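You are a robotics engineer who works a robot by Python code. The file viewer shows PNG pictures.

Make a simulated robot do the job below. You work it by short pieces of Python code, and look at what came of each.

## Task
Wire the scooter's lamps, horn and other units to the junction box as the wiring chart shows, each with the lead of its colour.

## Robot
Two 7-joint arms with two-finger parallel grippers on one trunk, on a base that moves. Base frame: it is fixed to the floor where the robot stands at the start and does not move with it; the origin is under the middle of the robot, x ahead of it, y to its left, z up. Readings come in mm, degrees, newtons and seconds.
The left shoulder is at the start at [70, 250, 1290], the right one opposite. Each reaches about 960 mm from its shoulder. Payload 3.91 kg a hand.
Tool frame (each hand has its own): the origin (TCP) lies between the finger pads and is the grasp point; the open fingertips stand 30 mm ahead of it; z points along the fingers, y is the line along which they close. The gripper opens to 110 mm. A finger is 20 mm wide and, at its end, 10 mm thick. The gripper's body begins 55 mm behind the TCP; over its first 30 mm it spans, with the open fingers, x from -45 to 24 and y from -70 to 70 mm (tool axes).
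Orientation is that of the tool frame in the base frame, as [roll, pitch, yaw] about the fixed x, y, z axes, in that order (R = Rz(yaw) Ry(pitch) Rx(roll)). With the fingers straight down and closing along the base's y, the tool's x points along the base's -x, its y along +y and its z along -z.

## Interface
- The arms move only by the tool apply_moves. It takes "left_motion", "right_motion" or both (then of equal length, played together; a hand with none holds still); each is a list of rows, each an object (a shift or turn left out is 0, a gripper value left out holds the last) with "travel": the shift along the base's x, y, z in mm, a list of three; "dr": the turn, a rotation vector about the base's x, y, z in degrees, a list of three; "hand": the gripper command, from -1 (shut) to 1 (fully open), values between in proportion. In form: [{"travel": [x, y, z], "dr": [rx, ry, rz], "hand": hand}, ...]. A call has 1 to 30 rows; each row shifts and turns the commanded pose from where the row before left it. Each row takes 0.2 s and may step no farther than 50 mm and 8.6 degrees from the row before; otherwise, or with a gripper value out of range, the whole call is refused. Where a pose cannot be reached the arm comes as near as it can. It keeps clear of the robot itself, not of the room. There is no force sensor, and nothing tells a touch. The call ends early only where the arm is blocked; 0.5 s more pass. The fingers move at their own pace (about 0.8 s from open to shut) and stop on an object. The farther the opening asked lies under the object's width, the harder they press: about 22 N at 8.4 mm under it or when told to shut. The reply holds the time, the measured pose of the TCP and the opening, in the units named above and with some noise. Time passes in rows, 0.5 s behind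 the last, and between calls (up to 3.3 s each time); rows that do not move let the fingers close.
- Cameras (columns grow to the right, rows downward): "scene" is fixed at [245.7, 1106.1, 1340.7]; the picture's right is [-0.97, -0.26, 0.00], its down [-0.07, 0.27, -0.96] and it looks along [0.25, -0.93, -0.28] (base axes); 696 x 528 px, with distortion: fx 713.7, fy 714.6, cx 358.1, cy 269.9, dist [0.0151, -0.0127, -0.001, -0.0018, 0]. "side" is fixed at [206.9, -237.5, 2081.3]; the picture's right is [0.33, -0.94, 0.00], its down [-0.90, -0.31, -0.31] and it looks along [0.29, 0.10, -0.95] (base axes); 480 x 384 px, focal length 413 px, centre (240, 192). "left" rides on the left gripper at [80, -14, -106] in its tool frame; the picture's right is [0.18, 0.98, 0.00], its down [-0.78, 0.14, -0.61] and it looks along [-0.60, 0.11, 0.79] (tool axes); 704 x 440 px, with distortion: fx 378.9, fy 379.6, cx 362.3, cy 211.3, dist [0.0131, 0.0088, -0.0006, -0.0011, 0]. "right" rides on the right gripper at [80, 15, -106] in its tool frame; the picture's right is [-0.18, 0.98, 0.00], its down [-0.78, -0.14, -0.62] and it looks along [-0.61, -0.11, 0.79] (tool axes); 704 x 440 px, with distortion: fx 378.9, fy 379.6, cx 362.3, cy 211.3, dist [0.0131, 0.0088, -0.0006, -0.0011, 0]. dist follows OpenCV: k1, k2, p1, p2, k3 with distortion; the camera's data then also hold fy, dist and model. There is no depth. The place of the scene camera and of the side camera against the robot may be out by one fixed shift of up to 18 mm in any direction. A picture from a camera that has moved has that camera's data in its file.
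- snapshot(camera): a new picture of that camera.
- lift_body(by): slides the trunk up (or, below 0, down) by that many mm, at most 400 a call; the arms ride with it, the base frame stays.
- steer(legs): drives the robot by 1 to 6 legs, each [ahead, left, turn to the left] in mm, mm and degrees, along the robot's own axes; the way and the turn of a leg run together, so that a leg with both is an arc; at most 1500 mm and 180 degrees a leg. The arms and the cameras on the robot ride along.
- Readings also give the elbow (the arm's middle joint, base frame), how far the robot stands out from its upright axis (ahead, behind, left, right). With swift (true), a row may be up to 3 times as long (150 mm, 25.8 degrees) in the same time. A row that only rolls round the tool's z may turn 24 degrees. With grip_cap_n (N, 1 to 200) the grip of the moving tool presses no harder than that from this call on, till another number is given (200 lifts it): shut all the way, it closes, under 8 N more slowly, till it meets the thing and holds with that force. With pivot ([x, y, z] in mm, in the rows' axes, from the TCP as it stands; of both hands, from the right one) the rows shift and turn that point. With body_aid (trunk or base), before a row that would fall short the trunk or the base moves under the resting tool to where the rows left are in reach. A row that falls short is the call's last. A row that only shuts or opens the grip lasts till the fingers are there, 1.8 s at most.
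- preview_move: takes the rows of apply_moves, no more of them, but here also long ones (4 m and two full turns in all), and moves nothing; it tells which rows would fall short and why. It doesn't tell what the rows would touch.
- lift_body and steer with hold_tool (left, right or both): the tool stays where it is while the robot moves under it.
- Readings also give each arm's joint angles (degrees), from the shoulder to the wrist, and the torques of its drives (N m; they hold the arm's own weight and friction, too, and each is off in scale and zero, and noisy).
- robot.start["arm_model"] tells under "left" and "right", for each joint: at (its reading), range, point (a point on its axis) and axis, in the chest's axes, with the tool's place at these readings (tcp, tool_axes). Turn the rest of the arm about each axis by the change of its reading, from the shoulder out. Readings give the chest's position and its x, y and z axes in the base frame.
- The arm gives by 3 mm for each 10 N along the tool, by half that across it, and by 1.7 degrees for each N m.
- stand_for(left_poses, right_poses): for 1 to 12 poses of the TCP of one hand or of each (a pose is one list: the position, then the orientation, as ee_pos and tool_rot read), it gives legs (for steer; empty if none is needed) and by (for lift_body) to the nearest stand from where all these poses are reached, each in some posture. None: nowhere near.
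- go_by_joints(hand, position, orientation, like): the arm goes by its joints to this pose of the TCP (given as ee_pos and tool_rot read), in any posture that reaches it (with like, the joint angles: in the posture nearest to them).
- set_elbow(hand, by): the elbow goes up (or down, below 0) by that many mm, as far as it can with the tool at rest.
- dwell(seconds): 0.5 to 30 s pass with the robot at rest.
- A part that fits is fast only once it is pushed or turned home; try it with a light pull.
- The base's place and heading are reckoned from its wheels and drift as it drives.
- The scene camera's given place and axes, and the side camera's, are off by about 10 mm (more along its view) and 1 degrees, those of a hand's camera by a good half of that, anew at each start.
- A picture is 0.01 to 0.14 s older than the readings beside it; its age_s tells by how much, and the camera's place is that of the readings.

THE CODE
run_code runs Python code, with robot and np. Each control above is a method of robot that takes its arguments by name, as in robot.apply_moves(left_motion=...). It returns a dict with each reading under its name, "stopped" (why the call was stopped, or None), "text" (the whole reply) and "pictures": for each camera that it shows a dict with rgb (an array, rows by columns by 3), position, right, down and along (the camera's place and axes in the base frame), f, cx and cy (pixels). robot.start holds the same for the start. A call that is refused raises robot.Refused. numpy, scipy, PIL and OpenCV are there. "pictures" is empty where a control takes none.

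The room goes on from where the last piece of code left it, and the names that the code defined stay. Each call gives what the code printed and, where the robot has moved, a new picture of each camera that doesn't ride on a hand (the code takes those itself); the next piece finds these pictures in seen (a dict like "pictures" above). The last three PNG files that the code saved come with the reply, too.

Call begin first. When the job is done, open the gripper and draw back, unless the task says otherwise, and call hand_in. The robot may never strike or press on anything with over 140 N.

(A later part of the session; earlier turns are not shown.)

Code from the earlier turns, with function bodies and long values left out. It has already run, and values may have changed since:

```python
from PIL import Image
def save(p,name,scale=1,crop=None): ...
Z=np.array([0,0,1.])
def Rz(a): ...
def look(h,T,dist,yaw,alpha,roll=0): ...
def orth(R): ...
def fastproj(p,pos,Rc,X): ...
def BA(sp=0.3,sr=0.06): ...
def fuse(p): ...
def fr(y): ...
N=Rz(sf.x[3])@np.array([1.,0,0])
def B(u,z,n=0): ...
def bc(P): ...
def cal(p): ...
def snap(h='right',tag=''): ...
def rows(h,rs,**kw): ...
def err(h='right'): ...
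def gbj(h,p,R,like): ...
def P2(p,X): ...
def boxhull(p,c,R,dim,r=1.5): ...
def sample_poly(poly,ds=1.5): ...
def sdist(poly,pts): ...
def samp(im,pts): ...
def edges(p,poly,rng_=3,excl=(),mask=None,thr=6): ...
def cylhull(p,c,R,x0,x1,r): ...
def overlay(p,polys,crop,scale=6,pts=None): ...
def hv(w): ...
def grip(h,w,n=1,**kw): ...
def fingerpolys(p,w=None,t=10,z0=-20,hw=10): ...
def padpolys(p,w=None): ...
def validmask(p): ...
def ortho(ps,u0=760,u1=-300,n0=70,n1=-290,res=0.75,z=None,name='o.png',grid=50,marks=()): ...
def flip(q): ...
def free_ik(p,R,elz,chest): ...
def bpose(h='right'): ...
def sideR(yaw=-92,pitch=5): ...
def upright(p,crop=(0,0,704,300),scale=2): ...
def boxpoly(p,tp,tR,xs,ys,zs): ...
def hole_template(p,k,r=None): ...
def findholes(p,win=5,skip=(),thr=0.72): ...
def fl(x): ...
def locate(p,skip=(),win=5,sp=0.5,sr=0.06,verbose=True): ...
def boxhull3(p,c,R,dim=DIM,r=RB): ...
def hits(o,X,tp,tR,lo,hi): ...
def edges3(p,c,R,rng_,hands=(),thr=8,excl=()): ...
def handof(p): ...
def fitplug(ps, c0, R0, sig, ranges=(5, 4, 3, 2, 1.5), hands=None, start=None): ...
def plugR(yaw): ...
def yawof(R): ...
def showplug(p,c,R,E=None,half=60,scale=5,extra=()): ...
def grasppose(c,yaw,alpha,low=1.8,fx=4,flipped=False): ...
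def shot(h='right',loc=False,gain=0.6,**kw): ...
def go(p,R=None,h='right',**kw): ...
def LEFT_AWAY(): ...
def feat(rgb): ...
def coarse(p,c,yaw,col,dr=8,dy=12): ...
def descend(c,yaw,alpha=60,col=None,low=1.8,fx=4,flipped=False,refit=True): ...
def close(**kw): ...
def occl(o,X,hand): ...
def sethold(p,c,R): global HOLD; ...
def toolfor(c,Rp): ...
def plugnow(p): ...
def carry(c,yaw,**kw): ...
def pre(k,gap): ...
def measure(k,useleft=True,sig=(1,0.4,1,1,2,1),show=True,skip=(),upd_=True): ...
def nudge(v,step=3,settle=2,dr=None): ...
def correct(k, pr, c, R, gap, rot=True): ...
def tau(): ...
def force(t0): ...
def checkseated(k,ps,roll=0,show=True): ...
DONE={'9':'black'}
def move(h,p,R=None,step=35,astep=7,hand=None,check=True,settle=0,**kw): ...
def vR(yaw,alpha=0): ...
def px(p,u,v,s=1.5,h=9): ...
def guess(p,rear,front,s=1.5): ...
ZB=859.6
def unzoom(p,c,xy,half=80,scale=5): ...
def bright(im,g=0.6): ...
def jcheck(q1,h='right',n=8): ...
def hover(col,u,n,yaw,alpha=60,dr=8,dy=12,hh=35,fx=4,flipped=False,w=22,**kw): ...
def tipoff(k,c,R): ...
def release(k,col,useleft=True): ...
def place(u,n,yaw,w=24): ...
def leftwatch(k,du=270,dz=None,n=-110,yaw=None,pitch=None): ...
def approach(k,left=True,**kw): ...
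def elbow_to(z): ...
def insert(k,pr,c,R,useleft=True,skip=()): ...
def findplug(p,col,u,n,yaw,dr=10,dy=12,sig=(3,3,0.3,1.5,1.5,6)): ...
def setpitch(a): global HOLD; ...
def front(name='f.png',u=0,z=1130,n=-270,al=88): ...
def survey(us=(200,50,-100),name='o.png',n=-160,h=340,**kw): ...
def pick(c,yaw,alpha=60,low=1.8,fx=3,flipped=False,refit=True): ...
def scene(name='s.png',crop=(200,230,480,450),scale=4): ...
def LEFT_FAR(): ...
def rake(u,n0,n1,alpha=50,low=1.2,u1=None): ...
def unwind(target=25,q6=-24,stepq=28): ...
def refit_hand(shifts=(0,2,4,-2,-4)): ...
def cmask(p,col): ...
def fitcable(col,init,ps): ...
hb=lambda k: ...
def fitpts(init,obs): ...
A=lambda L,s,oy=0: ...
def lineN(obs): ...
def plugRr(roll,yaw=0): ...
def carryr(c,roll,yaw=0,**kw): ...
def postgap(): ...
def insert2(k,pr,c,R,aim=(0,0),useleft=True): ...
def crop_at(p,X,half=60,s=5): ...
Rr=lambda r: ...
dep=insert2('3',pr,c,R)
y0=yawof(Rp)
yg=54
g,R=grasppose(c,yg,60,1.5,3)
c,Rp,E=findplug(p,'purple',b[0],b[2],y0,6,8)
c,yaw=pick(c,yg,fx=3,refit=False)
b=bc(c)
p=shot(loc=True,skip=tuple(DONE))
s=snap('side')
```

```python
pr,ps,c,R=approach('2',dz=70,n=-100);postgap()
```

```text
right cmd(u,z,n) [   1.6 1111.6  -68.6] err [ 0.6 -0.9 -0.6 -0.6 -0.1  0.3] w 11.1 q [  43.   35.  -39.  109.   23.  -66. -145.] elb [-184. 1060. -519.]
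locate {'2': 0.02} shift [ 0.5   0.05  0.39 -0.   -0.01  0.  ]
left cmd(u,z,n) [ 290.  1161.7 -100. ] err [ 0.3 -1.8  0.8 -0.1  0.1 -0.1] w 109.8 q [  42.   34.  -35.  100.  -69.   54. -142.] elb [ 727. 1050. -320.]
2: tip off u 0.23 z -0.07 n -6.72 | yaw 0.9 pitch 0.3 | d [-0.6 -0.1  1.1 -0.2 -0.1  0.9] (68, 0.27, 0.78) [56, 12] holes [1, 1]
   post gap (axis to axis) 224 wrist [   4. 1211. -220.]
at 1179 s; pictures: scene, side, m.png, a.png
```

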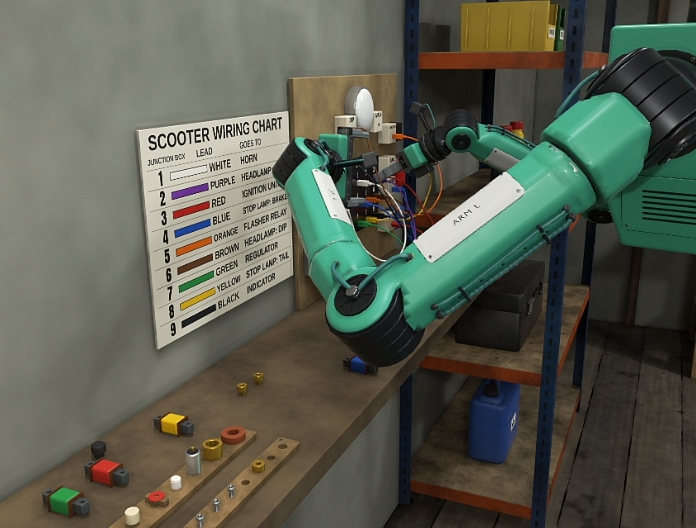

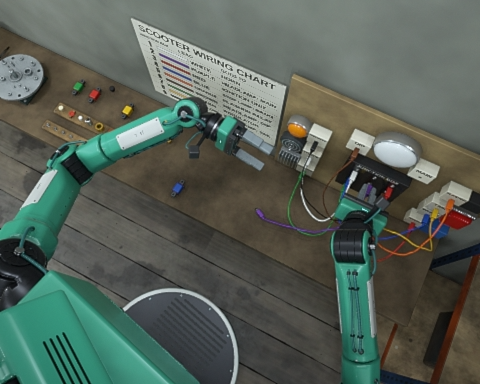

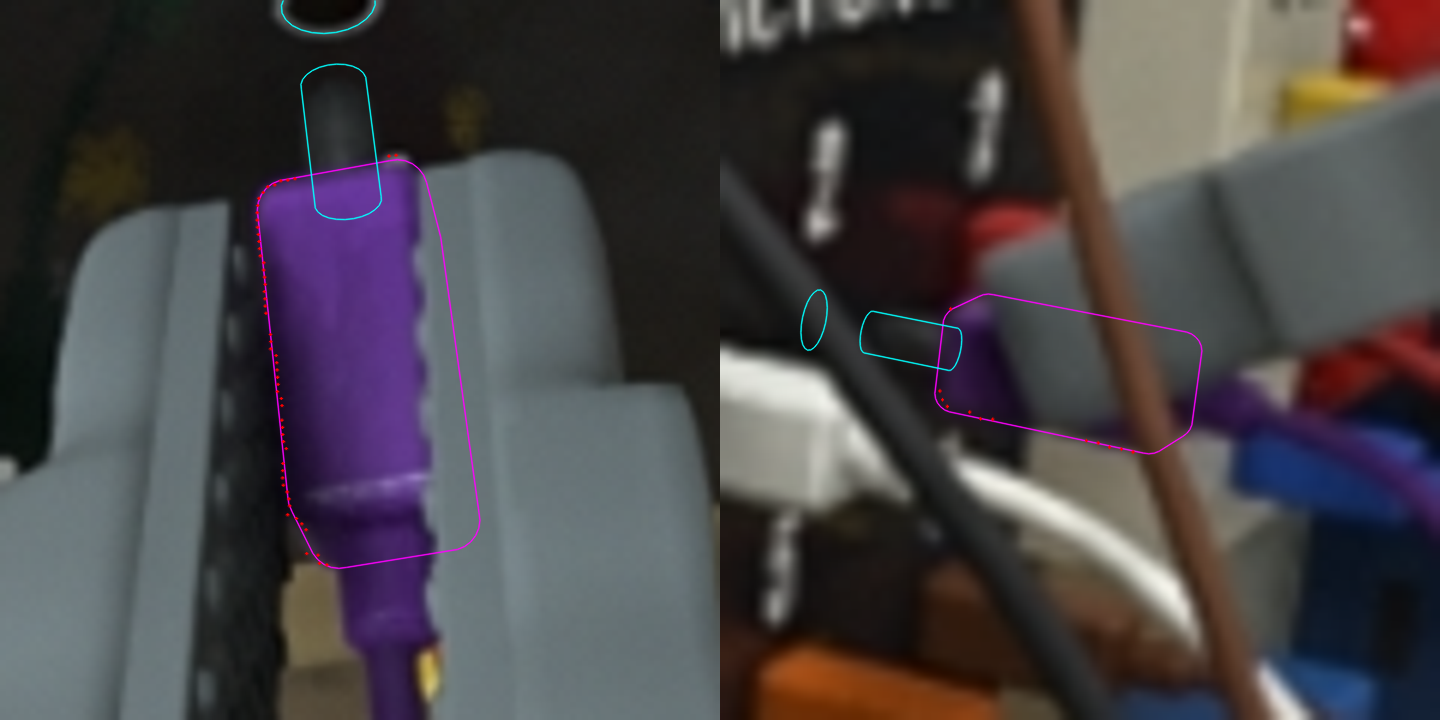

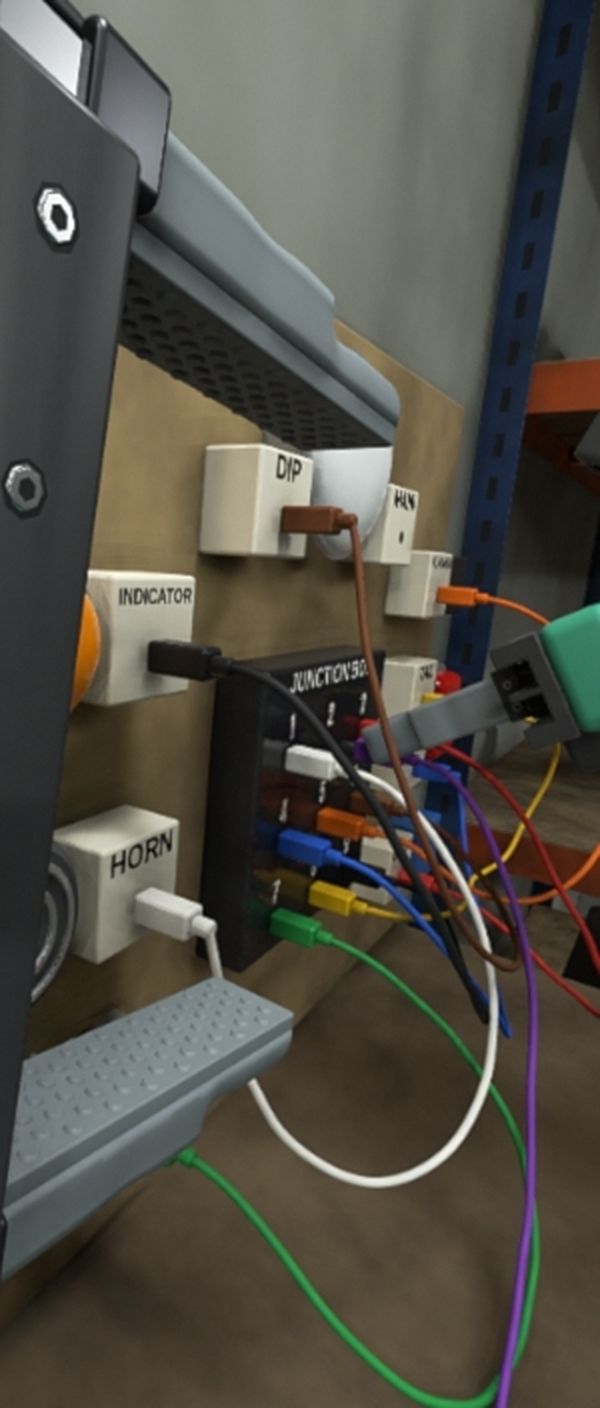

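```python
leftwatch('2',dz=100,n=-100)
pr,ps,c,R=measure('2',True,skip=tuple(DONE));Image.open('m.png').save('c.png')
sethold(pr,c,R)
dep=insert2('2',pr,c,R);print('depth',dep)
Image.open('m.png').save('b.png')
if dep>8.8: release('2','purple')
```

```text
left cmd(u,z,n) [ 290.  1191.7 -100. ] err [ 0.2 -2.5  0.4  0.1  0.3 -0.1] w 109.8 q [  46.   35.  -36.  101.  -70.   55. -137.] elb [ 733. 1072. -307.]
2: tip off u 0.32 z -0.46 n -6.31 | yaw 0.8 pitch 0.3 | d [-0.4  0.   0.8 -0.1 -0.   0.8] (71, 0.29, 0.75) [57, 14] holes [1, 2]
hold [-5.34  0.6  30.79] pitch 59.3
2: tip off u 0.73 z 0.41 n -4.69 | yaw 0.8 pitch 0.3 | d [-0.1  0.  -0.   0.2 -0.   0.7] (66, 0.26, 0.82) [53, 13] holes [1, 1]
2: tip off u 0.02 z 0.76 n -4.80 | yaw 0.5 pitch 0.3 | d [-0.3  0.   0.3  0.3 -0.   0.5] (62, 0.28, 0.85) [49, 13] holes [1, 1]
2: tip off u 0.02 z 0.69 n -4.74 | yaw 0.6 pitch 0.3 | d [-0.2 -0.   0.2  0.3 -0.   0.6] (65, 0.29, 0.83) [52, 13] holes [1, 1]
2: tip off u 0.06 z 0.63 n -4.72 | yaw 0.5 pitch 0.3 | d [-0.2  0.   0.2  0.3 -0.   0.6] (65, 0.28, 0.8) [51, 14] holes [1, 1]
2: tip off u -0.57 z -0.83 n -4.13 | yaw 0.6 pitch 0.4 | d [-0.2  0.   0.3  0.3 -0.1  0.5] (67, 0.25, 0.82) [53, 14] holes [1, 1]
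Traceback (most recent call last):
  File "code155", line 4, in <module>
    dep=insert2('2',pr,c,R);print('depth',dep)
  File "code138", line 9, in insert2
    o=tipoff(k,c,R)-av;assert np.hypot(o[0],o[1])<0.9 and -6<o[2]<-1.5,'not aligned'
                              ^^^^^^^^^^^^^^^^^^^^^^^^^^^^^^^^^^^^^^^^
AssertionError: not aligned
at 1184 s; pictures: scene, side, m.png, c.png
```

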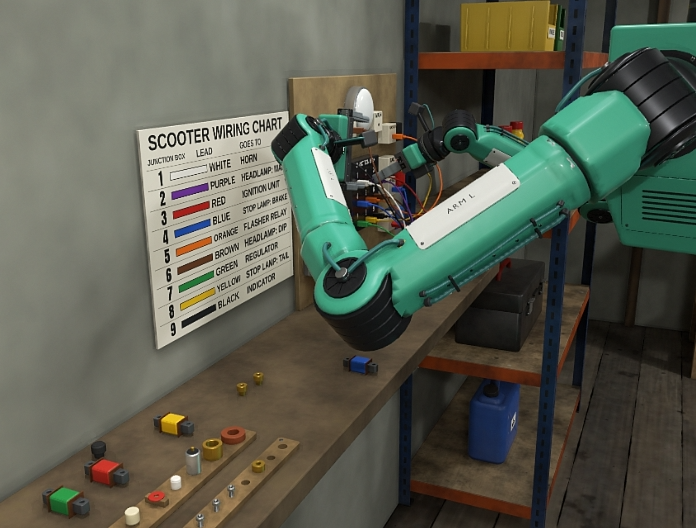

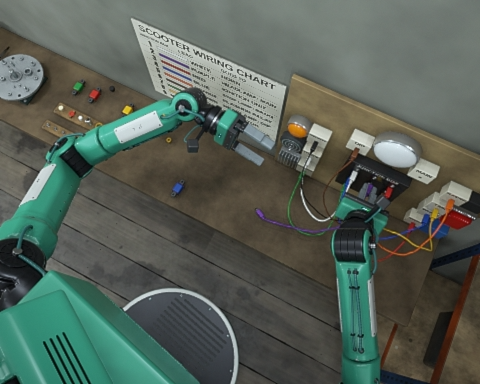

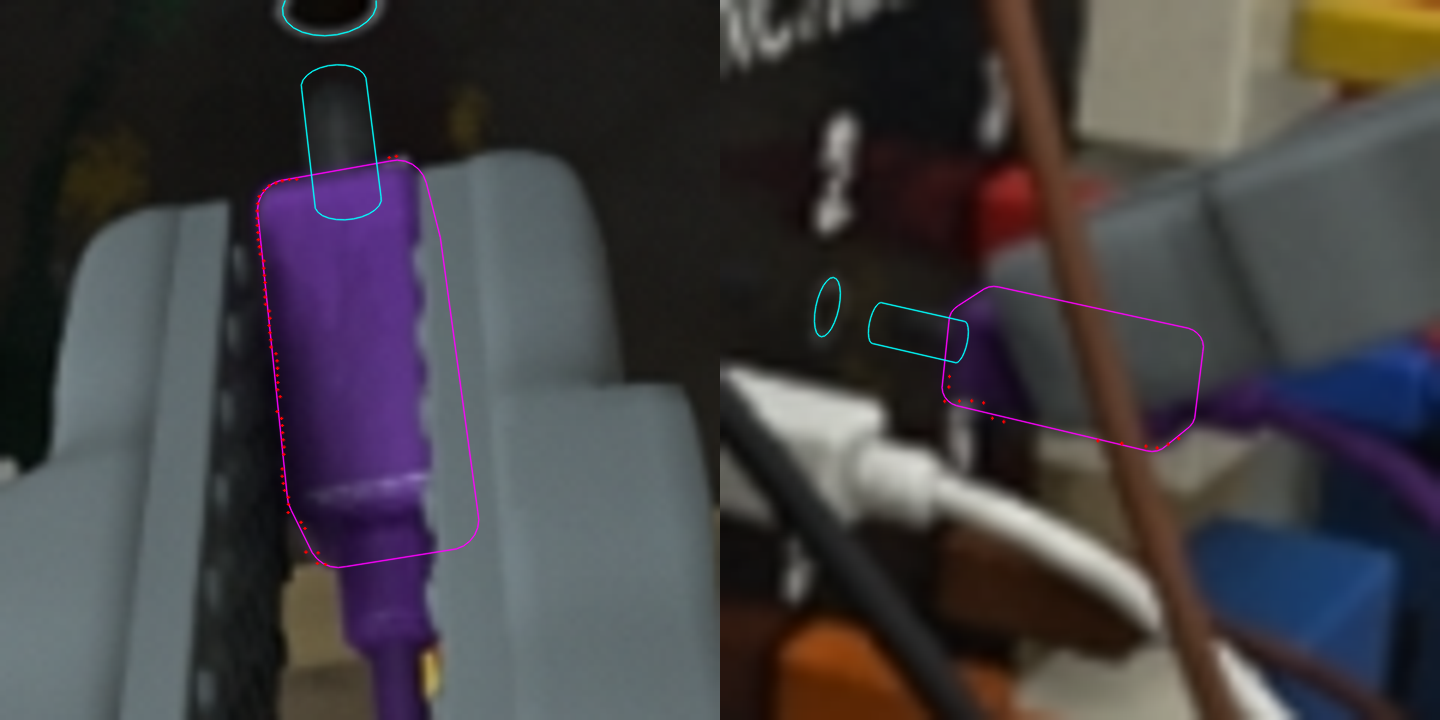

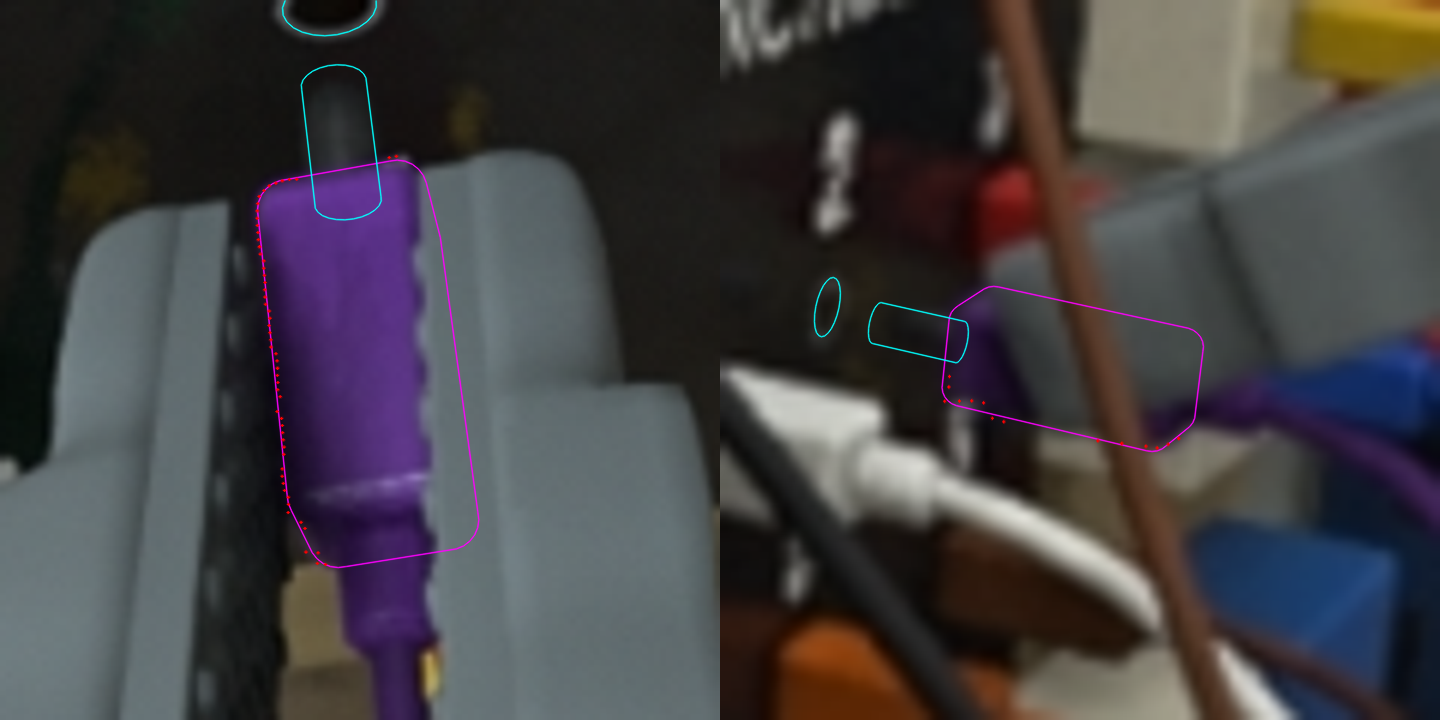

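```python
pr,ps,c,R=measure('2',True,skip=tuple(DONE),show=False)
dep=insert2('2',pr,c,R);print('depth',dep)
Image.open('m.png').save('b.png')
if dep>8.8: release('2','purple')
```

```text
2: tip off u -0.45 z -0.92 n -4.05 | yaw 0.9 pitch 0.4 | d [-0.2 -0.   0.2  0.2 -0.1  0.8] (70, 0.27, 0.71) [55, 15] holes [1, 1]
2: tip off u 1.29 z 0.02 n -3.68 | yaw 0.7 pitch 0.3 | d [ 0.2  0.1 -0.3  0.1 -0.   0.6] (62, 0.28, 0.89) [49, 13] holes [1, 1]
2: tip off u -0.02 z 0.22 n -4.59 | yaw 0.4 pitch 0.2 | d [-0.4 -0.   0.5  0.3  0.   0.4] (62, 0.25, 0.87) [50, 12] holes [1, 1]
2: tip off u 0.24 z 0.69 n 4.14 | yaw 0.5 pitch 0.2 | d [-0.1  0.1 -0.1  0.2 -0.1  0.4] (65, 0.3, 0.75) [53, 12] holes [0, 1]
   F [-1.1  1.1  4.8]
2: tip off u 0.22 z 0.19 n 9.80 | yaw 0.7 pitch -0.3 | d [ 0.2  0.  -0.2  0.2 -0.   0.6] (62, 0.22, 0.9) [54, 8] holes [0, 1]
   F [-1.5  2.9 12.5]
move err right [ 2.3 -1.7  0.  -0.6 -0.2  0.1]
2: tip off u -0.65 z 0.18 n 9.64 | yaw 0.6 pitch 0.4 | d [-0.1  0.   0.   0.3 -0.1  0.5] (65, 0.29, 0.77) [58, 7] holes [0, 1]
   pull F [-0.5  1.6 -5.2]
2: tip off u -0.68 z -0.33 n 10.03 | yaw 0.8 pitch -0.2 | d [ 0.4  0.  -0.6 -0.3 -0.   0.7] (70, 0.19, 0.84) [61, 9] holes [0, 1]
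   F [-1.5  1.5 10.5]
depth 9.912158698481788
move err right [ 2.3  0.7 -0.8 -0.4 -0.2  0.1]
2 seat gap -0.34 d [ 0.3  1.2  0.7  1.7 -0.4  0.9] (134, 0.21, 0.82)
at 1194 s; pictures: scene, side, b.png, a.png, m.png
```

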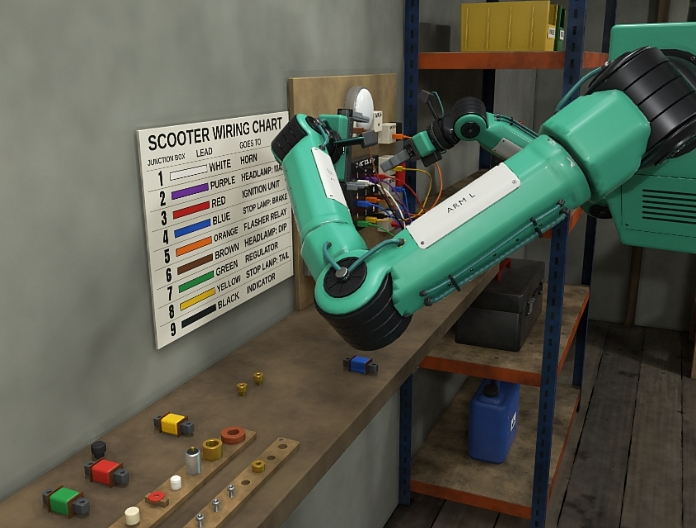

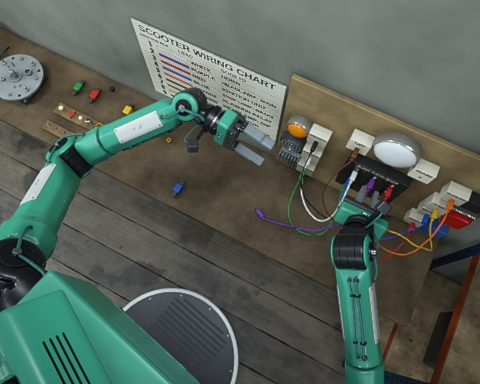

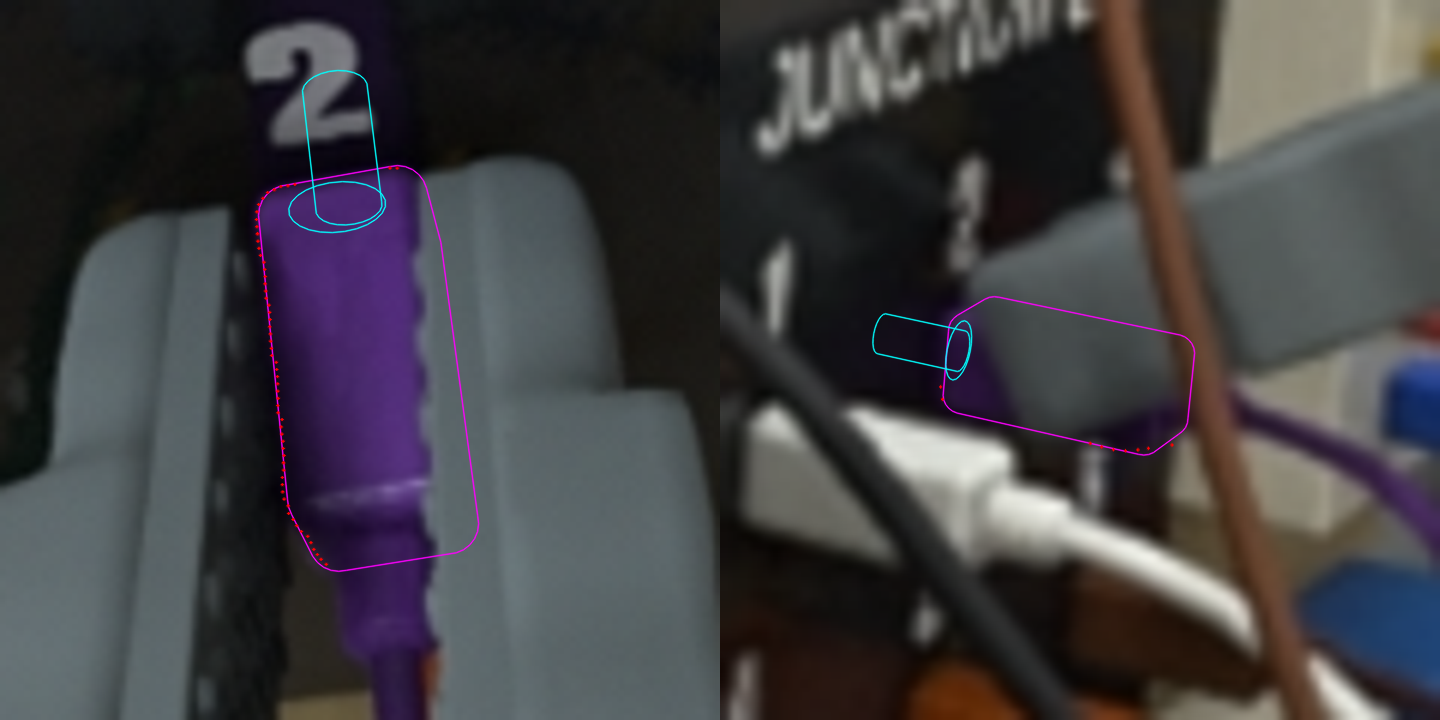

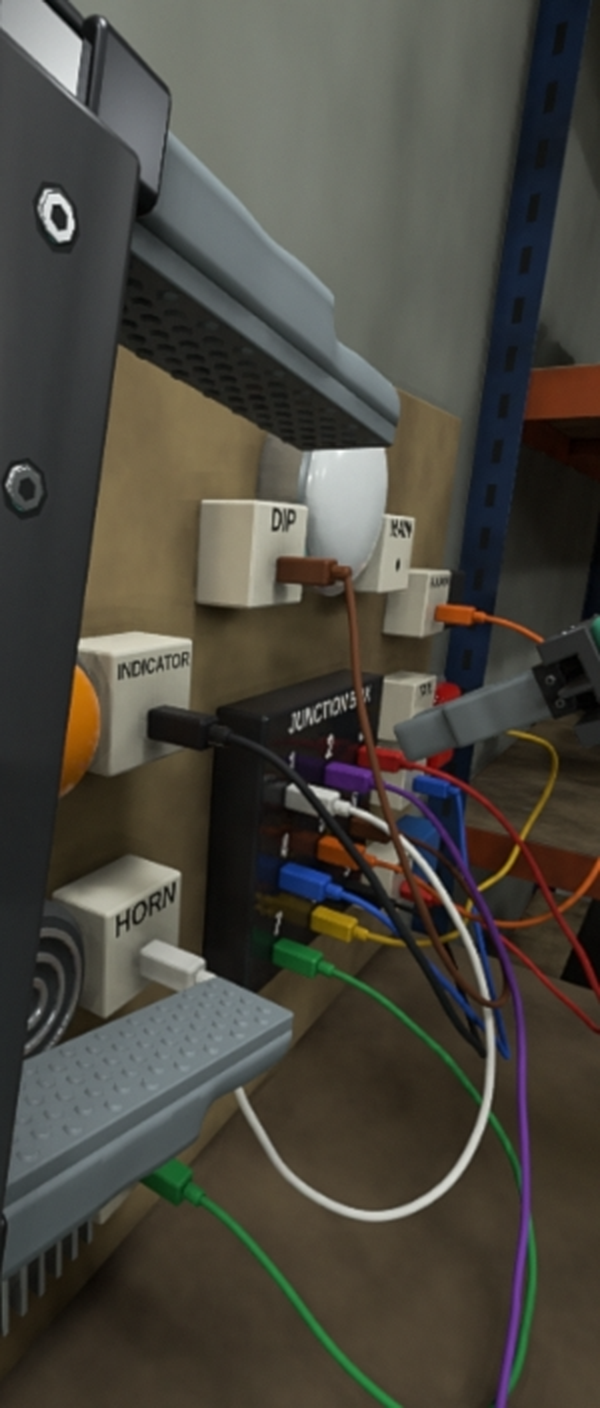

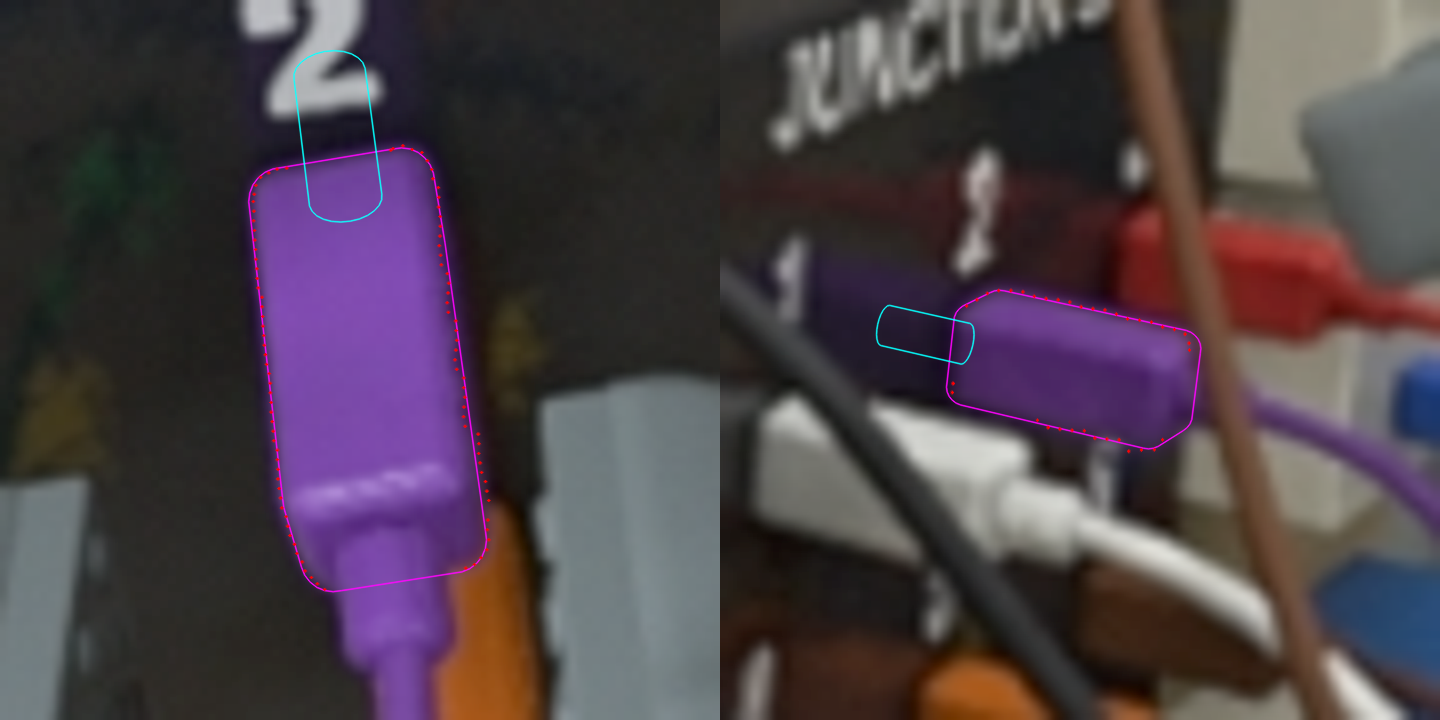

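```python
LEFT_AWAY();LEFT_FAR()
move('right',B(5,1175,-190),vR(0,60),step=25,settle=0)
move('right',B(140,1120,-240),vR(0,55),step=30,settle=0)
p_,R_=look('right',B(230,860,-160),300,0,45,0);move('right',p_,R_,hand=1,settle=1);bpose();p=shot();ortho([p],u0=450,u1=0,n0=-50,n1=-290,res=0.4)
save(p,'a.png',1.5)
```

```text
right cmd(u,z,n) [ 221.2 1009.6 -243.5] err [ 0.5 -1.1 -1.1 -0.5  0.2 -0.2] w 110.4 q [  32.   19.  -60.  126.    2.  -96. -126.] elb [ -78.  974. -520.]
at 1203 s; pictures: scene, side, o.png, a.png
```

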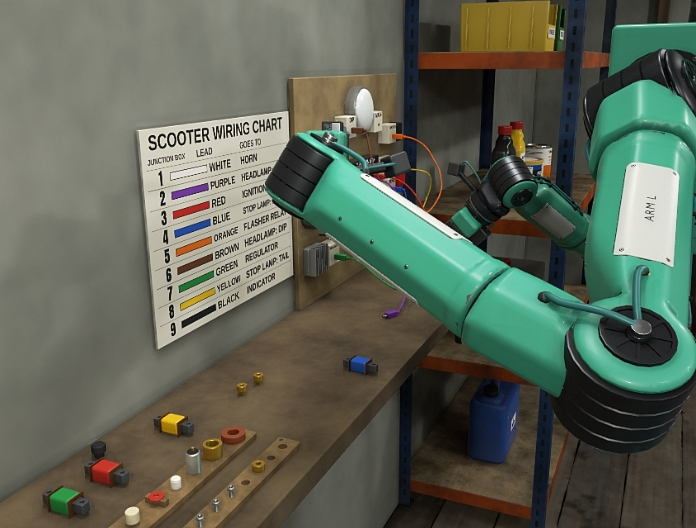

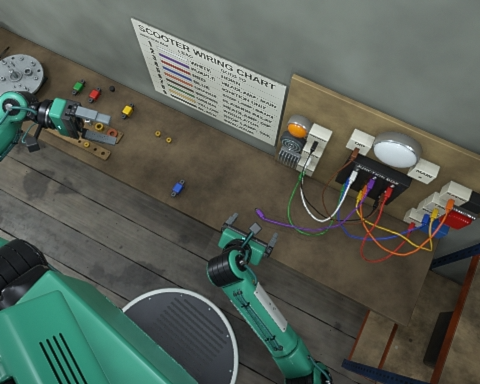

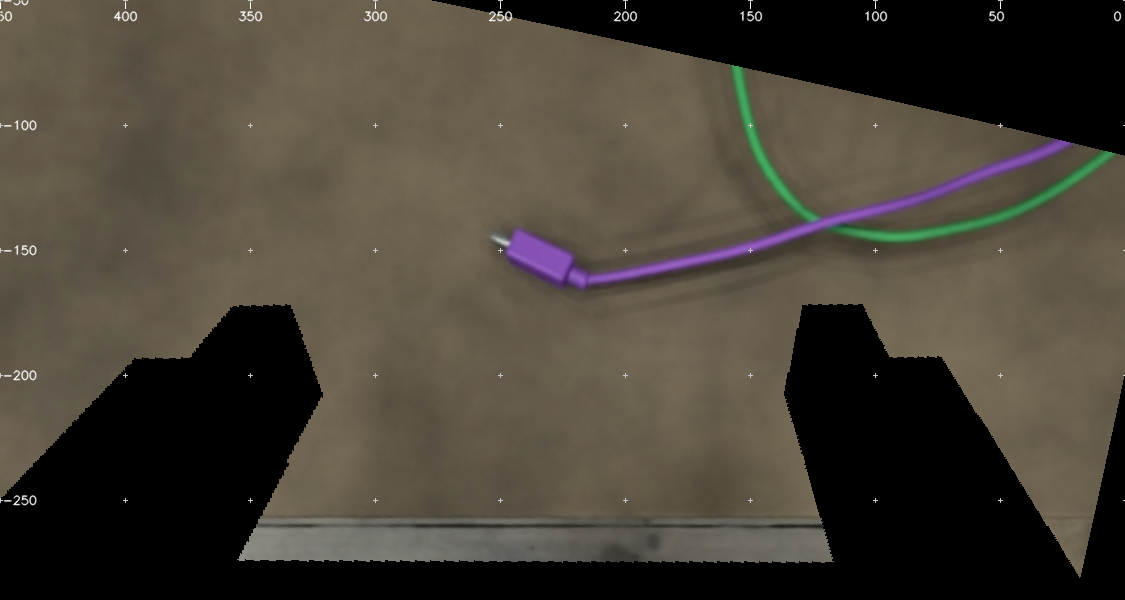

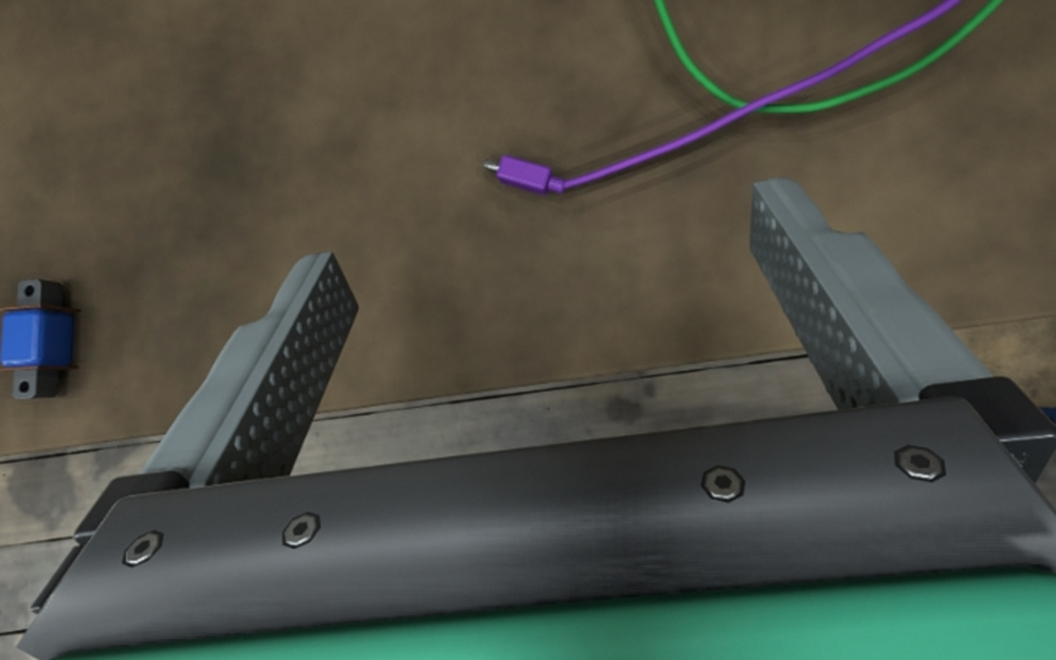

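```python
move('right',B(250,975,-200),vR(-50,10),hand=hv(22),settle=0);bpose()
c,yaw=hover('purple',234,-153,66,alpha=0,fx=0,flipped=True);print(bc(c),yaw)
```

```text
right cmd(u,z,n) [ 250.  975. -200.] err [ 0.  -1.5  0.3 -0.4  0.4 -0. ] w 22.4 q [  48.    7.  -61.   98.   38. -116.  -75.] elb [ -17. 1037. -411.]
right cmd(u,z,n) [ 234.3  926.8 -153.2] err [-0.  -0.4 -0.2  0.   0.4  0.5] w 22.4 q [  52.   10.  -64.   85.   51. -102.  -16.] elb [ -36. 1061. -402.]
plug [ 235.9  865.7 -152.4] yaw 64.1 d [-0.6 -0.   0.1  1.6 -0.7 -1.9] (103, 0.1, 0.98)
[ 235.85  865.74 -152.4 ] 64.12996179210953
at 1208 s; pictures: scene, side, b.png
```

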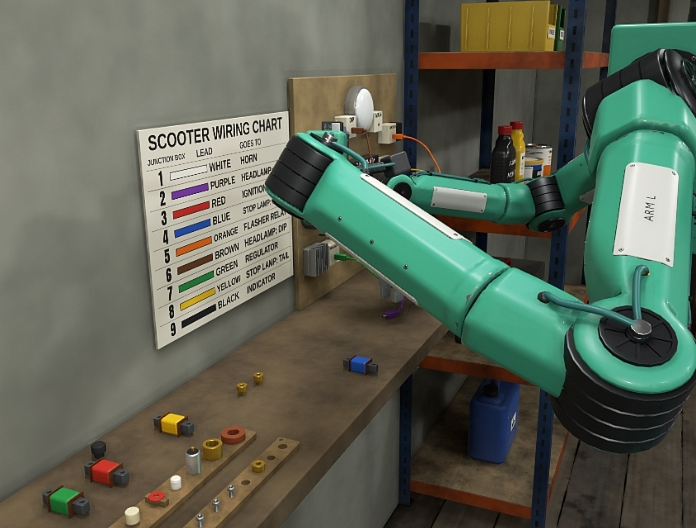

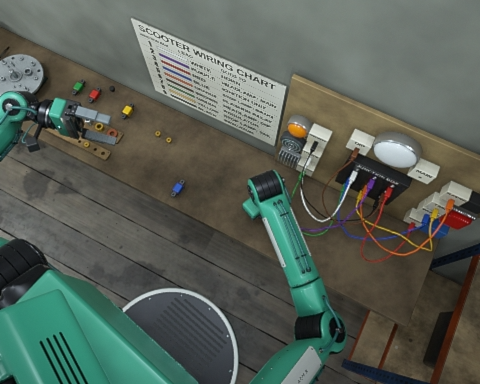

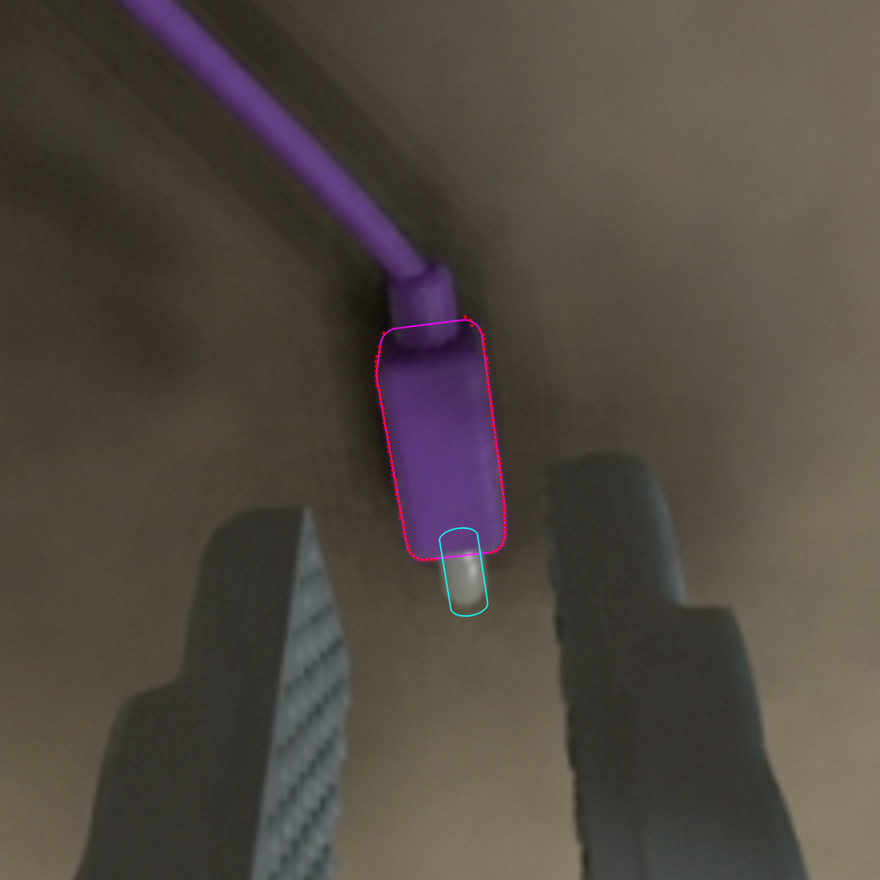

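```python
c,yaw=pick(c,yaw,alpha=0,low=3,fx=0,flipped=True)
b=bc(c);carry(B(b[0]-5,ZB+15,b[2]-4),yaw-10,step=10,settle=0)
carry(B(218,ZB+14,-166),22,step=10,astep=5,settle=1);bpose()
p=place(218,-166,22,w=34)
```

```text
refit [ 0.5 -0.2  0.3  2.3 -2.2  0. ] (115, 0.13, 0.97)
at grasp: off [-0.  -1.7  0.8]
width 11.1
in hand [-0.2 -1.   0.3 -0.8 -0.2  1.7] (64, 0.3, 0.78)
hold [-0.85  0.58 26.57] pitch -179.8
right cmd(u,z,n) [ 218.8  898.9 -167.2] err [-1.1 -1.2 -0.6  0.3  0.7  0.5] w 11.1 q [  44.   10.  -57.   86.   43. -104.   22.] elb [ -30. 1018. -436.]
at 1215 s; pictures: scene, side, b.png, a.png
```

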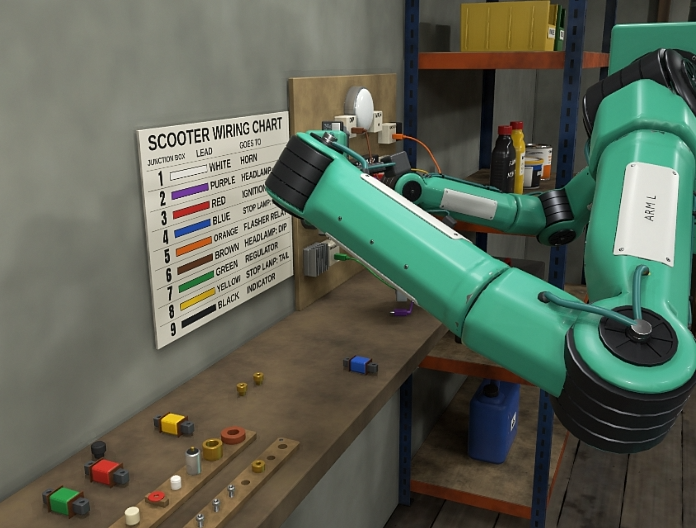

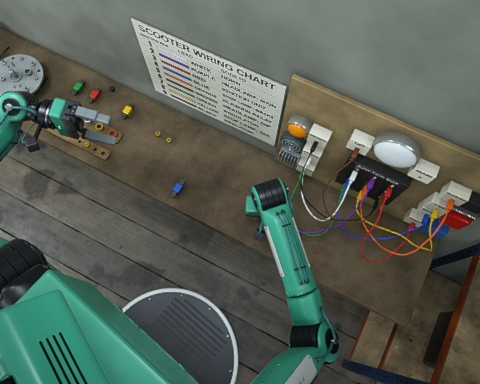

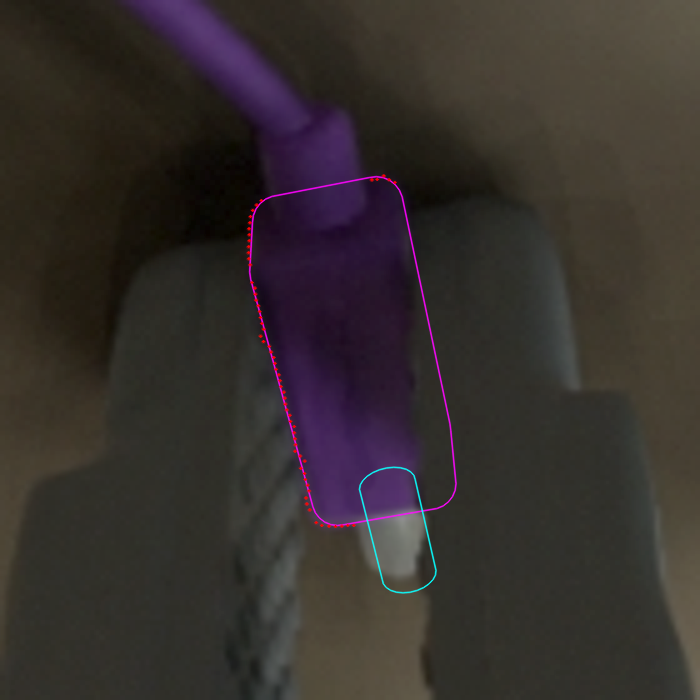

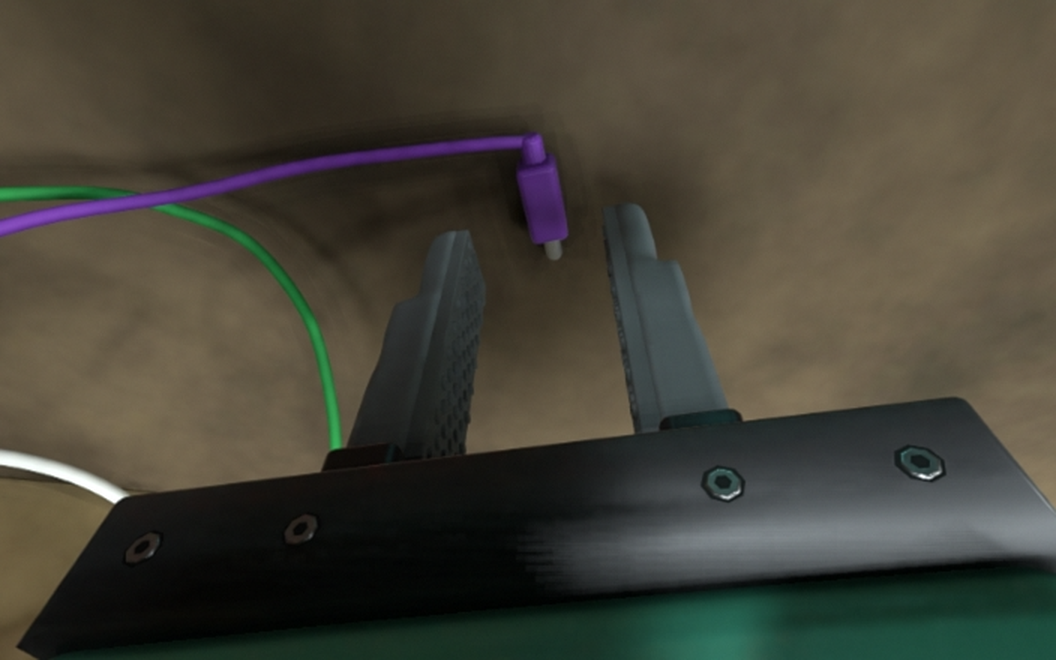

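```python
c,Rp,E=findplug(p,'purple',218,-166,22,8,12);b=bc(c);y0=yawof(Rp)
move('right',B(250,965,-215),vR(-80,0),hand=hv(22),settle=0)
move('right',B(225,955,-215),vR(10,45),settle=0);bpose()
c,yaw=hover('purple',b[0],b[2],y0,alpha=60,fx=3);print(bc(c),yaw)
```

```text
plug [ 218.   865.8 -165.4] yaw 23.2 d [-0.2  0.1  0.2  1.2 -0.8  1.3] (106, 0.13, 0.92)
right cmd(u,z,n) [ 225.  955. -215.] err [ 0.4 -2.8 -1.1 -0.7  0.1 -0. ] w 21.9 q [  72.   27. -106.  119.   18.  -71.  -92.] elb [-156. 1176. -401.]
right cmd(u,z,n) [ 205.7  918.1 -201. ] err [-0.7 -2.1 -1.  -0.4 -0.2 -0. ] w 21.9 q [  65.   35. -109.  114.  -11.  -50.  -90.] elb [-194. 1149. -449.]
plug [ 217.2  865.6 -166.9] yaw 22.7 d [-2.9 -0.1 -0.  -0.3  0.3 -0.6] (88, 0.13, 0.97)
[ 217.18  865.56 -166.91] 22.67506357604954
at 1223 s; pictures: scene, side, b.png
```

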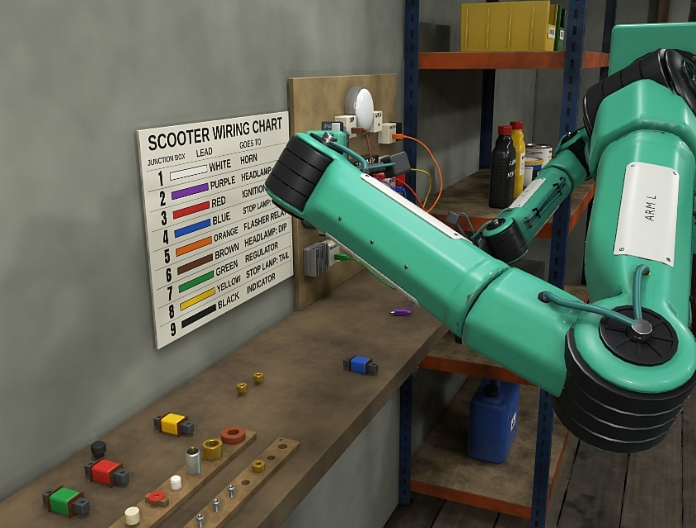

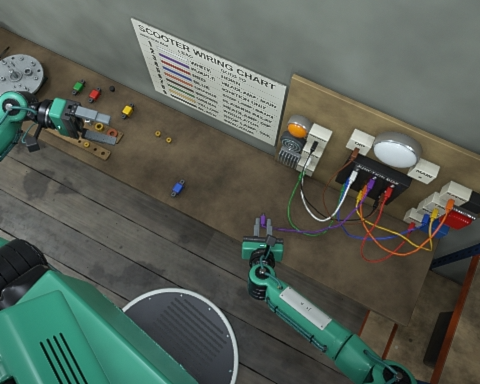

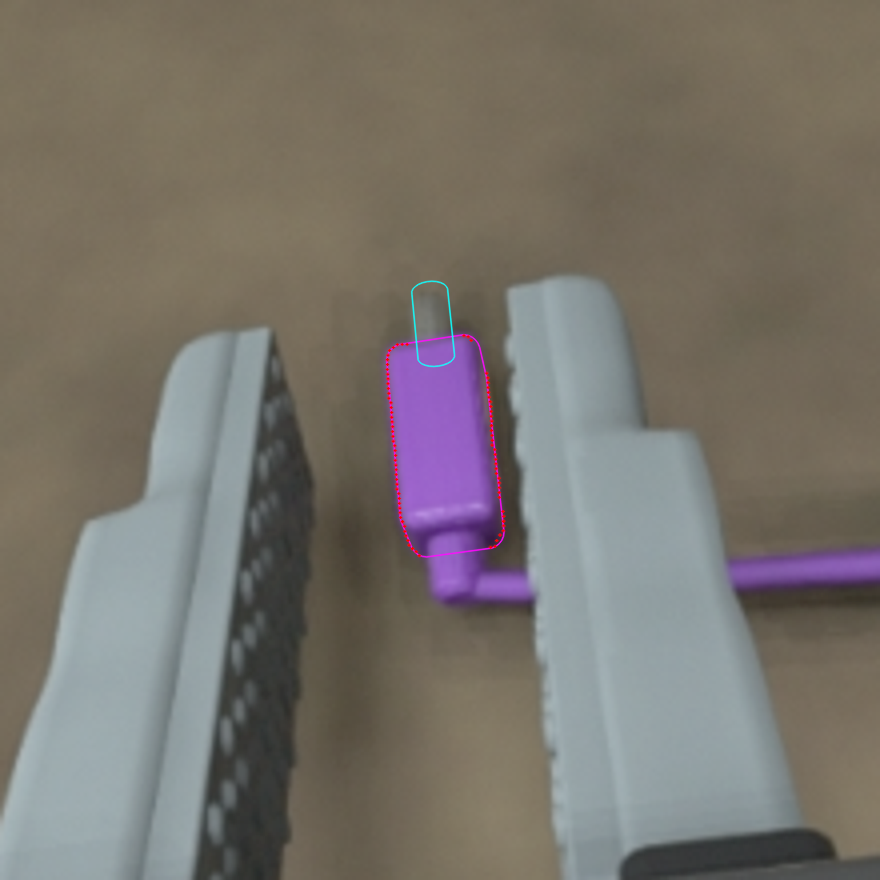

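```python
c,yaw=pick(c,yaw)
b=bc(c);carry(B(b[0]-8,ZB+50,b[2]-10),20,step=12,settle=0)
carry(B(200,1000,-195),10,step=18,astep=5,settle=1);elbow_to(1060)
carry(B(170,1130,-195),0,step=20,astep=5,settle=1);elbow_to(1060)
refit_hand()
carry(B(50,1230,-180),0,step=20,astep=5,settle=1);elbow_to(1050)
carry(B(-77,1230,-120),0,step=20,astep=5,settle=1);bpose();postgap()
LEFT_AWAY()
pr,ps,c,R=approach('main',dz=-10,n=-150)
```

```text
refit [ 0.8  1.   0.1 -1.1  0.2  0.2] (107, 0.14, 0.97)
at grasp: off [ 0.5 -1.6  0.6]
width 10.8
in hand [-0.3 -1.3  0.1  0.6 -0.1  0.3] (60, 0.35, 0.68)
hold [-5.53  0.3  30.47] pitch 59.9
right cmd(u,z,n) [ 198.8 1020.1 -218.8] err [ 1.8 -1.   1.7 -0.5 -0.1 -0.1] w 10.8 q [  48.   34.  -78.  128.    0.  -73. -112.] elb [-178. 1066. -495.]
right cmd(u,z,n) [ 172.9 1150.1 -219.1] err [ 1.2 -1.7  0.2 -0.8 -0.  -0.1] w 10.8 q [  48.   26.  -57.  135.    8.  -98. -124.] elb [-135. 1055. -463.]
0 [-0.   0.1  0.3  0.5 -0.6  0.5] (60, 0.23, 0.85)
2 [-2.   0.1  0.2  0.5 -0.5  0.5] (61, 0.21, 0.87)
4 [-0.2  0.1  0.1 -0.  -0.1  0.4] (43, 0.19, 0.79)
-2 [-1.5  0.1  0.   0.  -0.2  0.1] (46, 0.27, 0.76)
-4 [ 0.1  0.1  0.   0.  -0.1  0.2] (46, 0.22, 0.83)
hold [-5.35  0.46 30.34] pitch 59.3
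right cmd(u,z,n) [  52.7 1249.9 -204. ] err [ 2.8 -1.9  0.3 -0.5 -0.  -0.1] w 10.8 q [  44.   24.  -23.  134.   25. -103. -149.] elb [-130. 1042. -473.]
right cmd(u,z,n) [ -74.3 1249.9 -144. ] err [ 1.5 -3.2 -0.5 -0.5 -0.  -0.2] w 10.8 q [  44.   40.  -18.  119.   39.  -84. -156.] elb [-212. 1082. -529.]
   post gap (axis to axis) 205 wrist [ -73. 1349. -309.]
right cmd(u,z,n) [ -74.3 1228.6  -69. ] err [ 0.8 -1.9 -1.7 -0.5 -0.2 -0.3] w 10.8 q [  49.   36.  -26.  107.   36.  -76. -158.] elb [-199. 1091. -495.]
locate {'main': 0.02} shift [ 0.13  0.36  0.1   0.   -0.    0.01]
left cmd(u,z,n) [ 290.  1198.7 -150. ] err [ 2.7 -0.7 -0.9  0.3  0.   0.2] w 109.8 q [  38.   37.  -33.  111.  -70.   45. -136.] elb [ 748. 1046. -342.]
main: tip off u -0.97 z 2.10 n -7.53 | yaw -0.9 pitch 0.1 | d [-0.7  0.3  1.   0.2  0.2 -0.8] (60, 0.24, 0.78) [43, 17] holes [1, 1]
at 1245 s; pictures: scene, side, b.png, m.png, a.png
```

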